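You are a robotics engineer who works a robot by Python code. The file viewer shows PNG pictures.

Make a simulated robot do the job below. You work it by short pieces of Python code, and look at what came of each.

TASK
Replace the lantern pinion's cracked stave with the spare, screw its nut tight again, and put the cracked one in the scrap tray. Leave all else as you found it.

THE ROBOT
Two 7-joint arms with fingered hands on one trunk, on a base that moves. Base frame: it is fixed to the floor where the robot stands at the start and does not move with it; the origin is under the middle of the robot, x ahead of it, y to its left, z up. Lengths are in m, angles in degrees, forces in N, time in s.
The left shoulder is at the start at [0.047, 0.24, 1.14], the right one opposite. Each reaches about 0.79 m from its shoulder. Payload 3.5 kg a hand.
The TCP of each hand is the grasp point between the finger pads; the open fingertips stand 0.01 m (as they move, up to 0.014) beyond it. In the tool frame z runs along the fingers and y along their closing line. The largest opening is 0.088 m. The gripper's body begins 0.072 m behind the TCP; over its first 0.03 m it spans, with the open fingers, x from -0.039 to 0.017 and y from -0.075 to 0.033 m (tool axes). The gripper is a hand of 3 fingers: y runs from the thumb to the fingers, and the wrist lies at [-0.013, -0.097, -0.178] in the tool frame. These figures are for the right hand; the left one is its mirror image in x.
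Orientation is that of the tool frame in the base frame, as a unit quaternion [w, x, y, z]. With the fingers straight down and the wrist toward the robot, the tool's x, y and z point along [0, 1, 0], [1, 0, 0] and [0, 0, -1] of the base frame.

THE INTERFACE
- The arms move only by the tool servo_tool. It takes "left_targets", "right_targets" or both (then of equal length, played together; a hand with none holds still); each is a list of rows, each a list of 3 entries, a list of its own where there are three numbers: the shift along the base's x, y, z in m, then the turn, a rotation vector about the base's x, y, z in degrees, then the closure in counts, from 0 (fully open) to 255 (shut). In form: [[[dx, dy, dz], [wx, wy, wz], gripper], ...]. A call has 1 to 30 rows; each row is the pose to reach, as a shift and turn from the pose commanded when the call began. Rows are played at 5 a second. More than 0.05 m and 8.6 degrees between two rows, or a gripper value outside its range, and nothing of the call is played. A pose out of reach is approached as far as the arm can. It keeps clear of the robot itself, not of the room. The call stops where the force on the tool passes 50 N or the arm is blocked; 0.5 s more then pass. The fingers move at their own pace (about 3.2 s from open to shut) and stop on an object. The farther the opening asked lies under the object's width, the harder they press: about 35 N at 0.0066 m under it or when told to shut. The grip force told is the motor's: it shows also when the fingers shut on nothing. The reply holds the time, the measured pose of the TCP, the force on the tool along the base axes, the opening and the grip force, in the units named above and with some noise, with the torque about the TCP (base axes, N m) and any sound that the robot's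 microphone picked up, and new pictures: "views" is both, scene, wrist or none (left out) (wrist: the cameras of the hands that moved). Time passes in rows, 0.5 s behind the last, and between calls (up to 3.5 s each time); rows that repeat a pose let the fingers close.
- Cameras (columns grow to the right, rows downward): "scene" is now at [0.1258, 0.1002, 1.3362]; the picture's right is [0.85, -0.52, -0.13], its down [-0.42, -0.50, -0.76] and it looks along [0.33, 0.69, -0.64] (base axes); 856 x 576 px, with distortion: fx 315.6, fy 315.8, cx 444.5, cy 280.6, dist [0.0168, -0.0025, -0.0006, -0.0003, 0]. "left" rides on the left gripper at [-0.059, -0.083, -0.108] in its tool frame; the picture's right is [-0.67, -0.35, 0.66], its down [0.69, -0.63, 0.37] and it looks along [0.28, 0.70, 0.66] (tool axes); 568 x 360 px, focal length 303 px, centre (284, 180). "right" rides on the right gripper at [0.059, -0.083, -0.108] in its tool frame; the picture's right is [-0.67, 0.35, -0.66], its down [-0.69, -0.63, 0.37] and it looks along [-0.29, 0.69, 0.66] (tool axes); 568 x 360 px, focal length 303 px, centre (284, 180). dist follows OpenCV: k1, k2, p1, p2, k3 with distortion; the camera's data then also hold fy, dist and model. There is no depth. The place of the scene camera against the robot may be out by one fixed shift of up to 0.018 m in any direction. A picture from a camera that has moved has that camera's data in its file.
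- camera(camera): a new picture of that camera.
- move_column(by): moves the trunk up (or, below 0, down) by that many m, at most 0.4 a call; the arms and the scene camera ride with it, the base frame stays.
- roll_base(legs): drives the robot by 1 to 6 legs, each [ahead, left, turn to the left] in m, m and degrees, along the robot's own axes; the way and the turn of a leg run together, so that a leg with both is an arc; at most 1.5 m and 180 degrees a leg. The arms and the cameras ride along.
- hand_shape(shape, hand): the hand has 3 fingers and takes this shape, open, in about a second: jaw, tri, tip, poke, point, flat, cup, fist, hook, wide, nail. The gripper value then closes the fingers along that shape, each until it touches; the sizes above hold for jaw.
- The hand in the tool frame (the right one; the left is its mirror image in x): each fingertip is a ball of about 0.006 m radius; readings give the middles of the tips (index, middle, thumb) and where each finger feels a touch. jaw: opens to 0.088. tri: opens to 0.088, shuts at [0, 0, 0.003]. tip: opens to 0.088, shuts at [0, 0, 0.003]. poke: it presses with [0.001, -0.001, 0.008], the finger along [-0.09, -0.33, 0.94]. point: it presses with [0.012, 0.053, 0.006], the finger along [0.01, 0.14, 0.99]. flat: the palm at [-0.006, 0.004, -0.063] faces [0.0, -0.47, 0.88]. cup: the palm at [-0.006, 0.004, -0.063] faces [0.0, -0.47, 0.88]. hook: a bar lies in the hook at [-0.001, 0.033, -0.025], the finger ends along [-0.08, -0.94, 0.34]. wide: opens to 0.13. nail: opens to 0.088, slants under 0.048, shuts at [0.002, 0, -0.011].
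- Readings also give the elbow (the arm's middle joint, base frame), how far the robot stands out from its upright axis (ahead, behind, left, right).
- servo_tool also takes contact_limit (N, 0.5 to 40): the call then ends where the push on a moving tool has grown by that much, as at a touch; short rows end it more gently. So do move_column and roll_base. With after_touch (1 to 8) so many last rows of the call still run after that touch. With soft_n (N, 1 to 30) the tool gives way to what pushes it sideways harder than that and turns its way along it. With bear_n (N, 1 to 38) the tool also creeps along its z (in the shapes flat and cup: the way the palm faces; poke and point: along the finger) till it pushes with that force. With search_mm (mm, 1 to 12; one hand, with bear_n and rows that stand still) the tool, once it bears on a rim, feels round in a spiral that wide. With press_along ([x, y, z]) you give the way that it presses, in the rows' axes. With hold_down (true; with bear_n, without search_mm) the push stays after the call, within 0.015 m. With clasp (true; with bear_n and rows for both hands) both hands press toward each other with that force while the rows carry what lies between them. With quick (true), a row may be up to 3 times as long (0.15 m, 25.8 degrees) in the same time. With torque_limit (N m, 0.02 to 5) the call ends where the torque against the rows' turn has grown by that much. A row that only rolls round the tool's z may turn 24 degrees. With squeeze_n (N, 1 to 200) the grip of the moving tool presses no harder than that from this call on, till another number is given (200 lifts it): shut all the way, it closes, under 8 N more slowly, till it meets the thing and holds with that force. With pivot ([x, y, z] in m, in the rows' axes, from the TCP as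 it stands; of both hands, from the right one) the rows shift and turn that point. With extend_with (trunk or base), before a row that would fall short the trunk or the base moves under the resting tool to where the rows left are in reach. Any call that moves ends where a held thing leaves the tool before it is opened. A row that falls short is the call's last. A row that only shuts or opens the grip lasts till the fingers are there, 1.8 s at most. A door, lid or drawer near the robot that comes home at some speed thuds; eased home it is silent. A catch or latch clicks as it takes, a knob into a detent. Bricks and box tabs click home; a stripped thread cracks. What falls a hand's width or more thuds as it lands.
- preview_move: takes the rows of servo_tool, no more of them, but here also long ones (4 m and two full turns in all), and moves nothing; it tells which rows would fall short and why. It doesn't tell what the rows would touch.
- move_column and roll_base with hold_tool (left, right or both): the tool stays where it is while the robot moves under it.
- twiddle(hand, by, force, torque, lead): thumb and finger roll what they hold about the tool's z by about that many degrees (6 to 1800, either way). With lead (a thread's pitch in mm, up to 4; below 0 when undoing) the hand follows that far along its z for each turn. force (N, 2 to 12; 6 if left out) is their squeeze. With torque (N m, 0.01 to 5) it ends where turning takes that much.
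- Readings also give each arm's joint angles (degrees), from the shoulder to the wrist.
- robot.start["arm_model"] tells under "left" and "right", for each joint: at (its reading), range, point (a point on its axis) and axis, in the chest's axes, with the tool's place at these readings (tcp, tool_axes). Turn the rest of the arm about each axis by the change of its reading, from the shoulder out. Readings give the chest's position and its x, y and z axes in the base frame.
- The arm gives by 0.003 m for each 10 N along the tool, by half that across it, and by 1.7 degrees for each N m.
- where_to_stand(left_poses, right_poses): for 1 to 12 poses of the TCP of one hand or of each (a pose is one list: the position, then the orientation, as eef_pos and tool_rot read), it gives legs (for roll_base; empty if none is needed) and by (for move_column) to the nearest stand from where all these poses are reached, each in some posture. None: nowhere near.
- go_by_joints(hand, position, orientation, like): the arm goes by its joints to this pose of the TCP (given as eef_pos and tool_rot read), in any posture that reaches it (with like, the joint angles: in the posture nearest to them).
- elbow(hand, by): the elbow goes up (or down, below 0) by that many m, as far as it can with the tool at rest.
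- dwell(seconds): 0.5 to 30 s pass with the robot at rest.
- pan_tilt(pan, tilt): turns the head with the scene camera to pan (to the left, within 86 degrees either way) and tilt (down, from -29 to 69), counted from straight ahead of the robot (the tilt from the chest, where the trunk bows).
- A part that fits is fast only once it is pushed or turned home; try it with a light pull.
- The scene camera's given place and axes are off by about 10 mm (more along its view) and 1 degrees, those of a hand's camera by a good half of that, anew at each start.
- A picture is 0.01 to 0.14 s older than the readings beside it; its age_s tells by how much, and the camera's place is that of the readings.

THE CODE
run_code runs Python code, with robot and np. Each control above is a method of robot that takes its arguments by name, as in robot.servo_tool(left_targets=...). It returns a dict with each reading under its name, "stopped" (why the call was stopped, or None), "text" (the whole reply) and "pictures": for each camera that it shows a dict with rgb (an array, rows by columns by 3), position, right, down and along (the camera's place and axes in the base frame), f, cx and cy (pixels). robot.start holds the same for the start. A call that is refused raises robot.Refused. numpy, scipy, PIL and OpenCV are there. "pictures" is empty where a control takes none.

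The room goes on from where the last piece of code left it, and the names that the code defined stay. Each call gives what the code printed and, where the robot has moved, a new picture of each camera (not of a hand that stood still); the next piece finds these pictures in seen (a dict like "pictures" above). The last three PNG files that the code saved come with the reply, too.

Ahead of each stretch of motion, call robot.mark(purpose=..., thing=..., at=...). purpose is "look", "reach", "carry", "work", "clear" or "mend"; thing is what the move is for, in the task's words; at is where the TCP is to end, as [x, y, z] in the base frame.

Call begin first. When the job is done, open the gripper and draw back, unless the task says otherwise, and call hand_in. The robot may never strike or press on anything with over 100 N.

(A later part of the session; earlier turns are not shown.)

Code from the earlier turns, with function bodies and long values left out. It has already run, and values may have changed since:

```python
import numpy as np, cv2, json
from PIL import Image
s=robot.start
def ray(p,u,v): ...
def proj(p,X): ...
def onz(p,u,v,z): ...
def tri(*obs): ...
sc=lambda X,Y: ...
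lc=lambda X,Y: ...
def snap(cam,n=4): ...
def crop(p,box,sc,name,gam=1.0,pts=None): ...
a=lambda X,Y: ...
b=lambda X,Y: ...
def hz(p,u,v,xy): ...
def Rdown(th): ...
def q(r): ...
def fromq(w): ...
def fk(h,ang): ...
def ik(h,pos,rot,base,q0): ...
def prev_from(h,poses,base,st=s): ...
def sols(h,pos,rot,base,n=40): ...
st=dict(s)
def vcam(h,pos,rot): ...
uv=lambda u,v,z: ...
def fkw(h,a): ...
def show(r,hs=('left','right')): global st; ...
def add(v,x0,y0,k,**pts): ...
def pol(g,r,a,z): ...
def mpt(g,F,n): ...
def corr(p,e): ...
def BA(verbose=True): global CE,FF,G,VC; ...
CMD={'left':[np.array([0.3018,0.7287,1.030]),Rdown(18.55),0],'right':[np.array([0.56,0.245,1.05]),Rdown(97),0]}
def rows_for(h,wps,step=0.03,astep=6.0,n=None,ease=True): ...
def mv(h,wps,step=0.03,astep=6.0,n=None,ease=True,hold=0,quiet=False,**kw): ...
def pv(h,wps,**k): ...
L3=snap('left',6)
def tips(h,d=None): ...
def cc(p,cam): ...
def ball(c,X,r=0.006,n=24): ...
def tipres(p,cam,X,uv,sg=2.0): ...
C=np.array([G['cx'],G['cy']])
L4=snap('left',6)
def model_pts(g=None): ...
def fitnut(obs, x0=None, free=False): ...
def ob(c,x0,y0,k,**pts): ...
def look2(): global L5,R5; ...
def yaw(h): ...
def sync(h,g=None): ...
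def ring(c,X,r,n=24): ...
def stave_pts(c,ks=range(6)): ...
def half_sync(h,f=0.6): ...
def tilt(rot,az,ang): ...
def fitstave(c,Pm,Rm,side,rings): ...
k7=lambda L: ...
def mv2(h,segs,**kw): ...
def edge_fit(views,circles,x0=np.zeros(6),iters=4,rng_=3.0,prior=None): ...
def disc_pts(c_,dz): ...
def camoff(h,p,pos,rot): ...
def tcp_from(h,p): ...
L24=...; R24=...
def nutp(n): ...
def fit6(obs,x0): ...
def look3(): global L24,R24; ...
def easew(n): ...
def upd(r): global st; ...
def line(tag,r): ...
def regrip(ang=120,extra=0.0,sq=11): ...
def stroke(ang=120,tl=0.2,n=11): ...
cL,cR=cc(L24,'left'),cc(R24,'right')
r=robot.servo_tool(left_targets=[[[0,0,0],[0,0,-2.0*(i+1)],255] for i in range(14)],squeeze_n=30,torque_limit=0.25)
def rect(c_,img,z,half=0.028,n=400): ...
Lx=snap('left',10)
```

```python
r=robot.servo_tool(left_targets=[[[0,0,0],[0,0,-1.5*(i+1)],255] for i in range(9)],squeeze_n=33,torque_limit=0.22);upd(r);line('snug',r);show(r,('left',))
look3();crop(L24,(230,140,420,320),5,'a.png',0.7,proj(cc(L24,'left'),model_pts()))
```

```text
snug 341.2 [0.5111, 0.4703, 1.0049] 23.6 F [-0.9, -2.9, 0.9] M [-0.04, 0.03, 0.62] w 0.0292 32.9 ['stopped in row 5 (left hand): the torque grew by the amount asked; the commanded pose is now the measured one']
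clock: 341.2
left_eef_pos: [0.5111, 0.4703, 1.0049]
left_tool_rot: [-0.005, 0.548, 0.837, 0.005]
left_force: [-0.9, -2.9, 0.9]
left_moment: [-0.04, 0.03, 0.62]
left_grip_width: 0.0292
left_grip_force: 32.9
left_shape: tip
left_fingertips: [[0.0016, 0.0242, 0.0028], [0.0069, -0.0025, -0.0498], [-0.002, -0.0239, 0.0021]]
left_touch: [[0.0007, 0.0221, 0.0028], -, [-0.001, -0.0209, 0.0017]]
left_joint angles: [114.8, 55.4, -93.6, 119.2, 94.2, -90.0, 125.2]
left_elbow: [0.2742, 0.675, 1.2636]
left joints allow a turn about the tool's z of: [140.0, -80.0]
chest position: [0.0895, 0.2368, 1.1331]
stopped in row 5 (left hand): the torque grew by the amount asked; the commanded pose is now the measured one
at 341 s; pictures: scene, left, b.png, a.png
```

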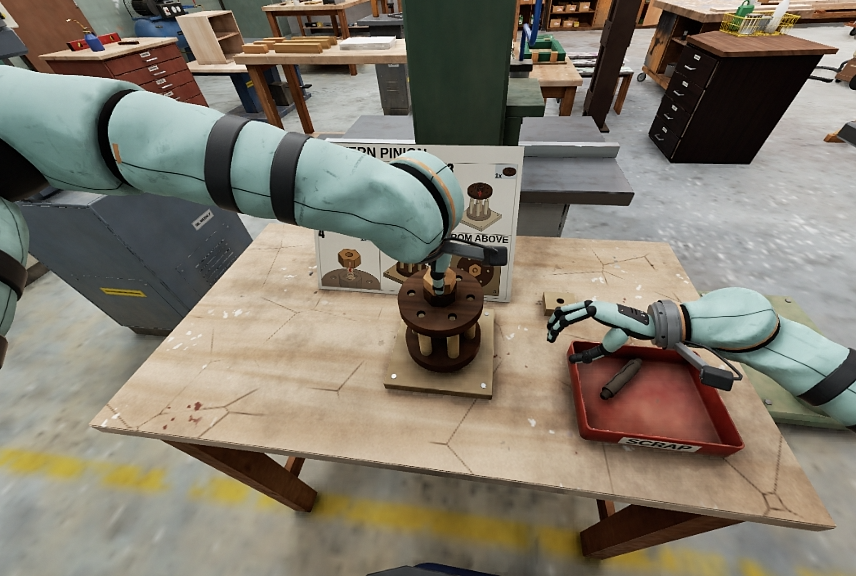

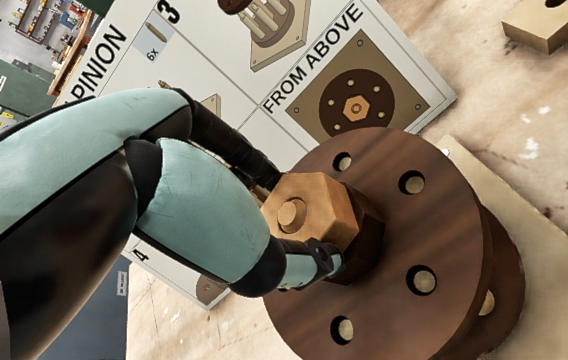

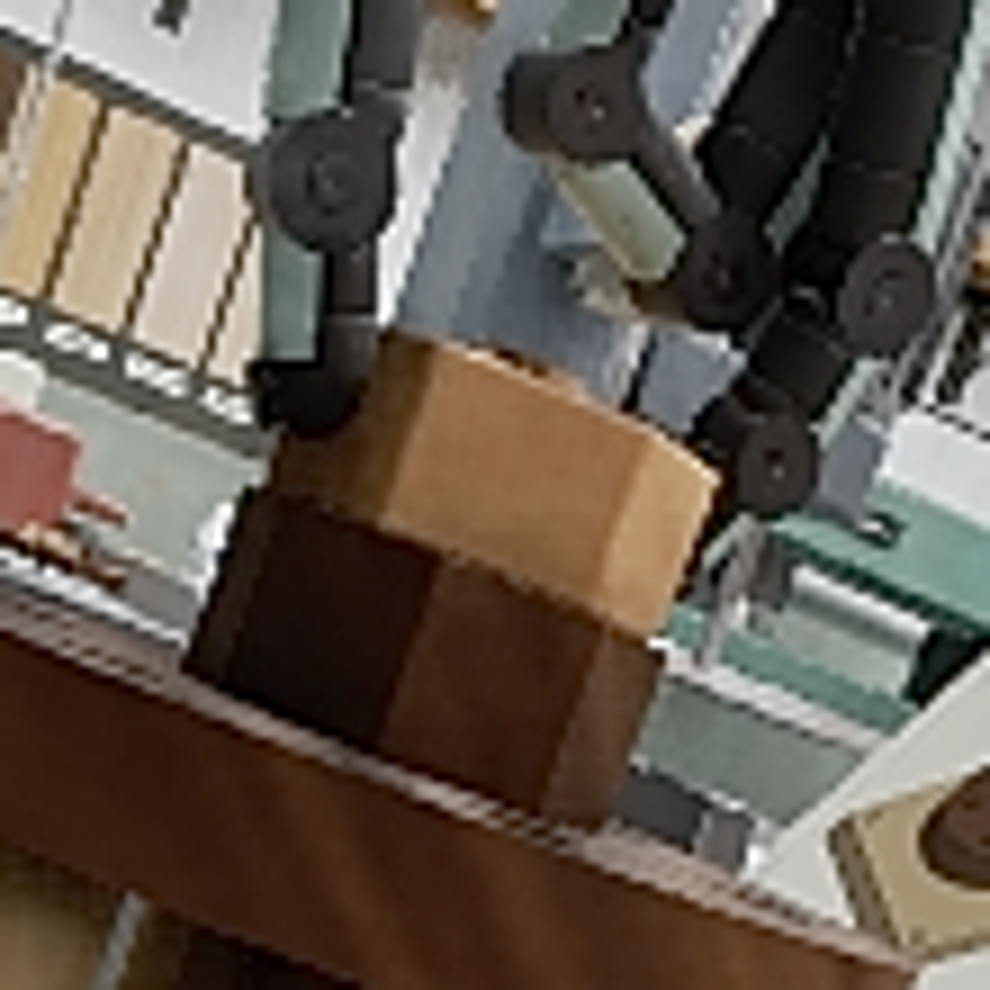

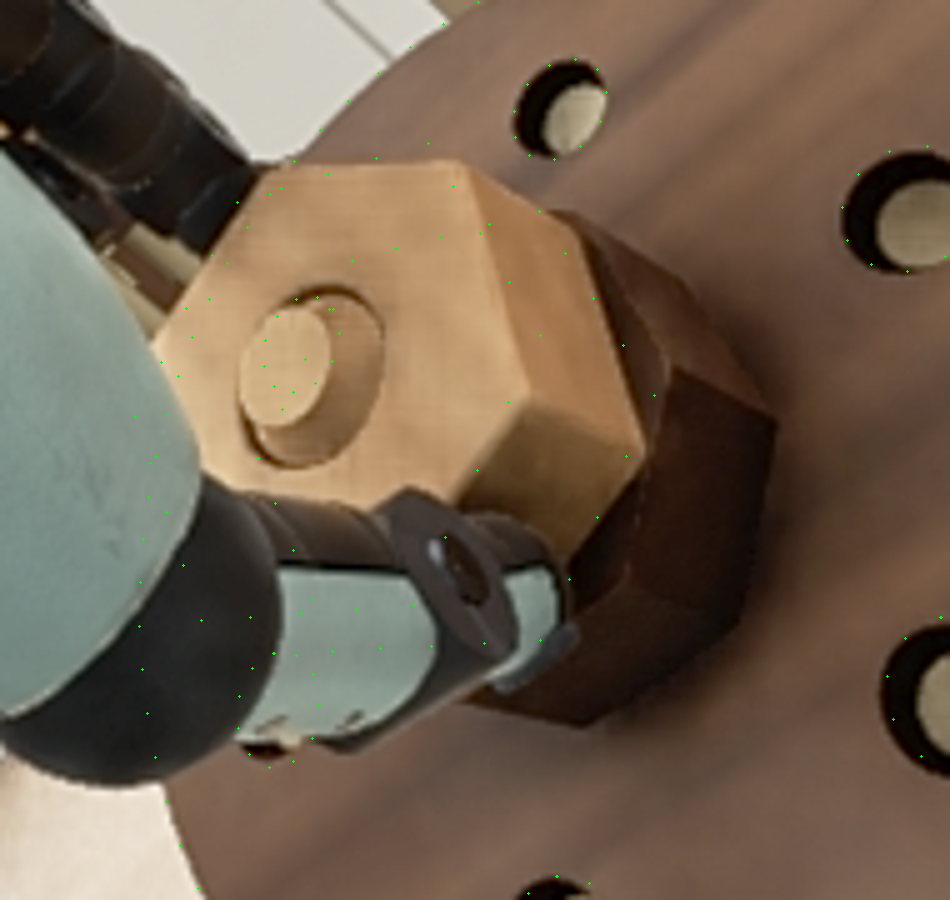

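```python
robot.mark(purpose='clear',thing='nut and lantern pinion',at=[0.42,0.64,1.07])
sync('left',70);sync('right',163)
r=robot.servo_tool(left_targets=[[[0,0,0],[0,0,0],70]]);upd(r);line('open',r)
p=CMD['left'][0].copy()
rl,el=rows_for('left',[(p+[0,0,0.045],None,35),([0.42,0.64,1.07],None,0)],n=14)
rr,er=rows_for('right',[([0.52,0.19,1.03],tilt(Rdown(86),127,25),0)],n=14)
print(robot.preview_move(left_targets=rl,right_targets=rr)['text'].split('\n')[0])
if r['left_grip_width']>0.052:
    r=robot.servo_tool(left_targets=rl,right_targets=rr);show(r)
SF=snap('scene',6);RF=snap('right',6)
crop(SF,(380,255,510,405),7,'a.png',0.7,proj(cc(SF,'scene'),model_pts()))
u=proj(cc(RF,'right'),np.r_[C,0.94])[0].astype(int);print(u)
crop(RF,(u[0]-90,max(u[1]-90,0),u[0]+90,u[1]+90),6,'b.png',0.7)
```

```text
open 342.7 [0.5114, 0.4708, 1.0054] 22.6 F [0.8, -0.2, 0.5] M [-0.04, -0.02, -0.02] w 0.0644 0.0 []
every row is in reach
clock: 346.4
left_eef_pos: [0.4201, 0.6397, 1.0703]
left_tool_rot: [-0.004, 0.555, 0.832, 0.003]
left_force: [-0.1, -0.7, 0.2]
left_moment: [0.0, -0.01, 0.0]
left_grip_width: 0.0819
left_grip_force: 0.1
left_shape: tip
left_fingertips: [[-0.0004, 0.0483, 0.0021], [0.0072, -0.0029, -0.0381], [0.0001, -0.0496, 0.0016]]
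left_joint angles: [112.0, 96.2, -86.8, 129.8, 102.1, -82.8, 90.0]
left_elbow: [0.0796, 0.7608, 1.2553]
right_eef_pos: [0.519, 0.1901, 1.0303]
right_tool_rot: [-0.138, 0.032, 0.975, 0.169]
right_force: [-0.6, 0.5, 0.2]
right_moment: [-0.03, 0.02, -0.07]
right_grip_width: 0.0821
right_grip_force: 0.0
right_shape: jaw
right_fingertips: [[0.0055, 0.05, 0.0019], [-0.01, 0.0496, 0.0032], [-0.0004, -0.05, 0.0011]]
right_joint angles: [50.9, 87.4, -35.2, 118.6, -59.8, 57.3, 131.9]
right_elbow: [0.4086, -0.2025, 1.1448]
left joints allow a turn about the tool's z of: [90.0, -90.0]
right joints allow a turn about the tool's z of: [20.0, -320.0]
chest position: [0.0887, 0.2388, 1.1343]
[261 148]
at 348 s; pictures: scene, right, left, a.png, b.png
```

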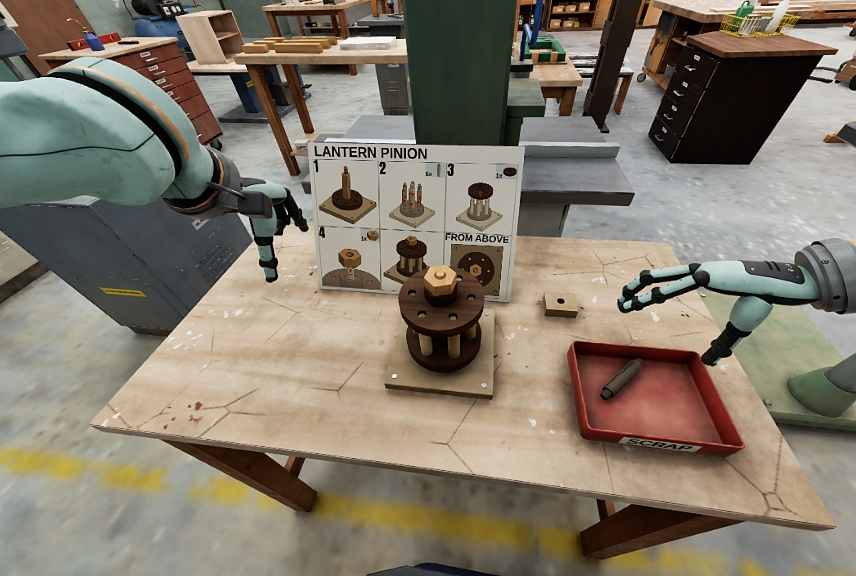

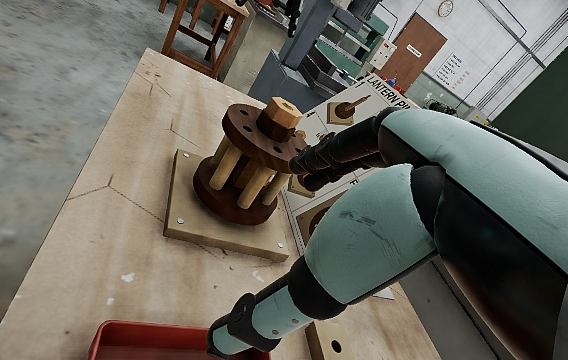

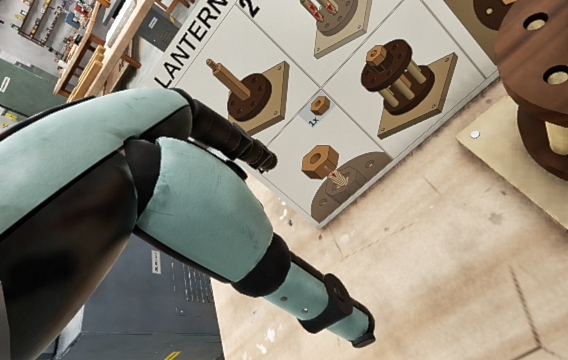

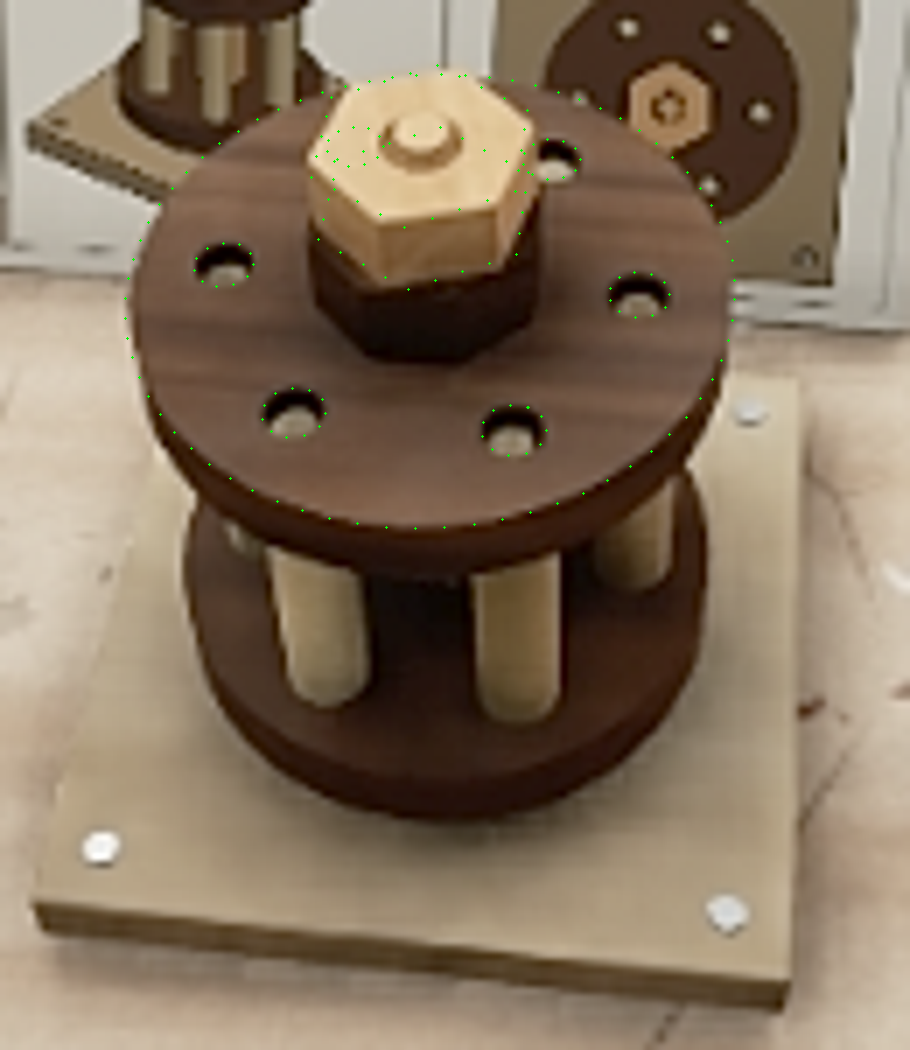

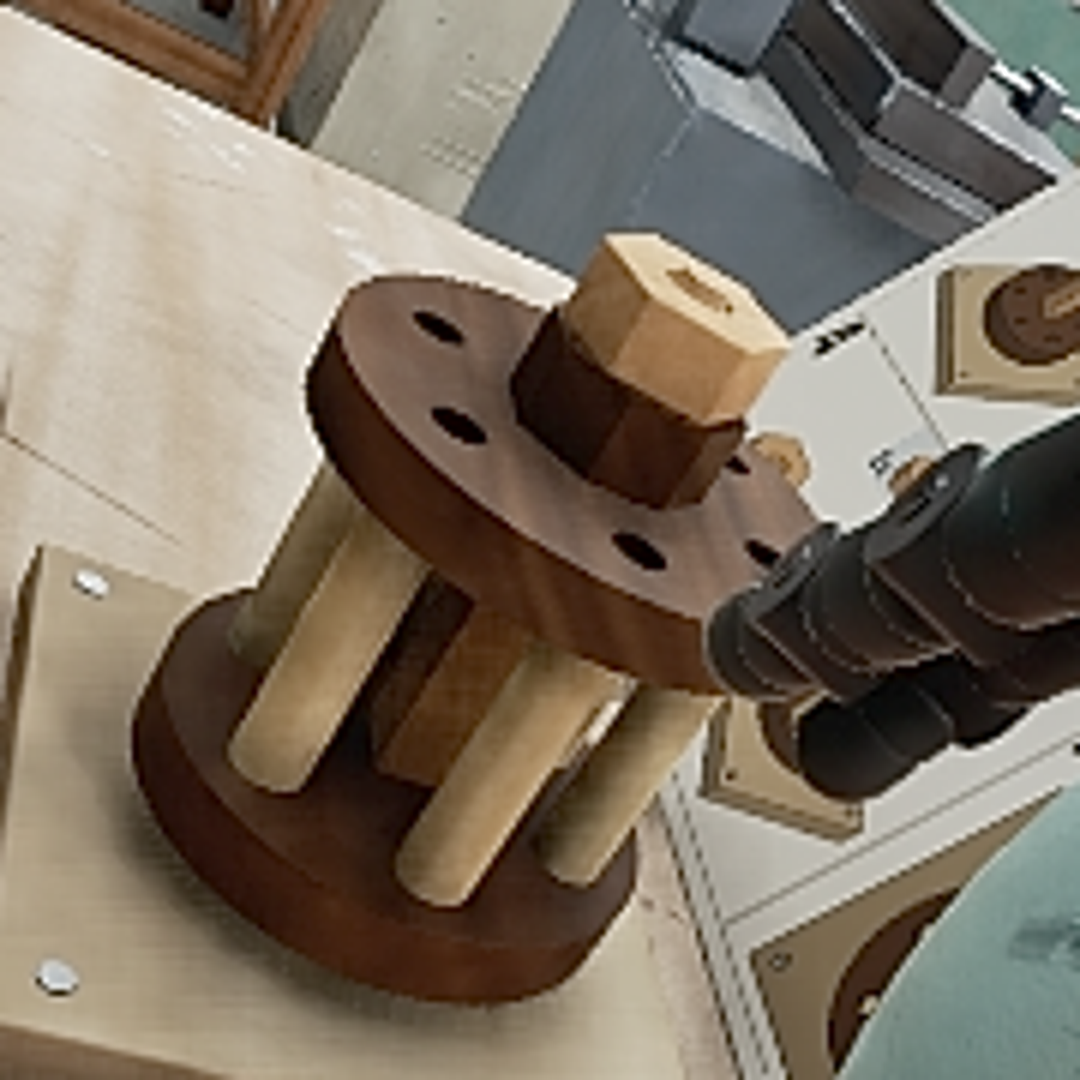

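```python
print([k for k in st if k not in s])
print(fitnut(ob(cc(SF,'scene'),380,255,7,nt3=(381,222),nt4=(497,210),nt5=(539,126),nt0=(466,66),nt2=(309,152)),[5,0,0,0],True))
print(fitnut(ob(cc(RF,'right'),171,58,6,nt4=(648,296),nb4=(609,368),nt5=(746,354),nb5=(704,422),nt0=(791,345),nt3=(606,235)),[5,0,0,0],True))
print('held',fitnut(ob(cc(L24,'left'),230,140,5,nt4=(527,401),nb4=(647,452),nt5=(460,160),nb5=(570,228),nt0=(264,169)),[5,0,0,0],True))
```

```text
["left joints allow a turn about the tool's z of", 'left_mean force', 'right_mean force', 'fingers rolled', 'strokes', 'left_touch', 'stopped in row 8 (left hand)', "right joints allow a turn about the tool's z of", 'right_touch', 'stopped in row 14 (right hand)', 'stopped in row 11 (left hand)', 'stopped in row 10 (left hand)', 'stopped in row 6 (left hand)', 'stopped in row 5 (left hand)']
(array([ 5.051 ,  0.0012, -0.0004, -0.0012]), np.float64(0.3199510730236766))
(array([5.9328, 0.0003, 0.    , 0.005 ]), np.float64(0.2660692547988545))
held (array([ 6.9051,  0.002 , -0.0008, -0.0005]), np.float64(0.27985819552615154))
at 348 s; pictures: none, as the robot has not moved
```

Request:
hand_in()

```text
Handed in.
```

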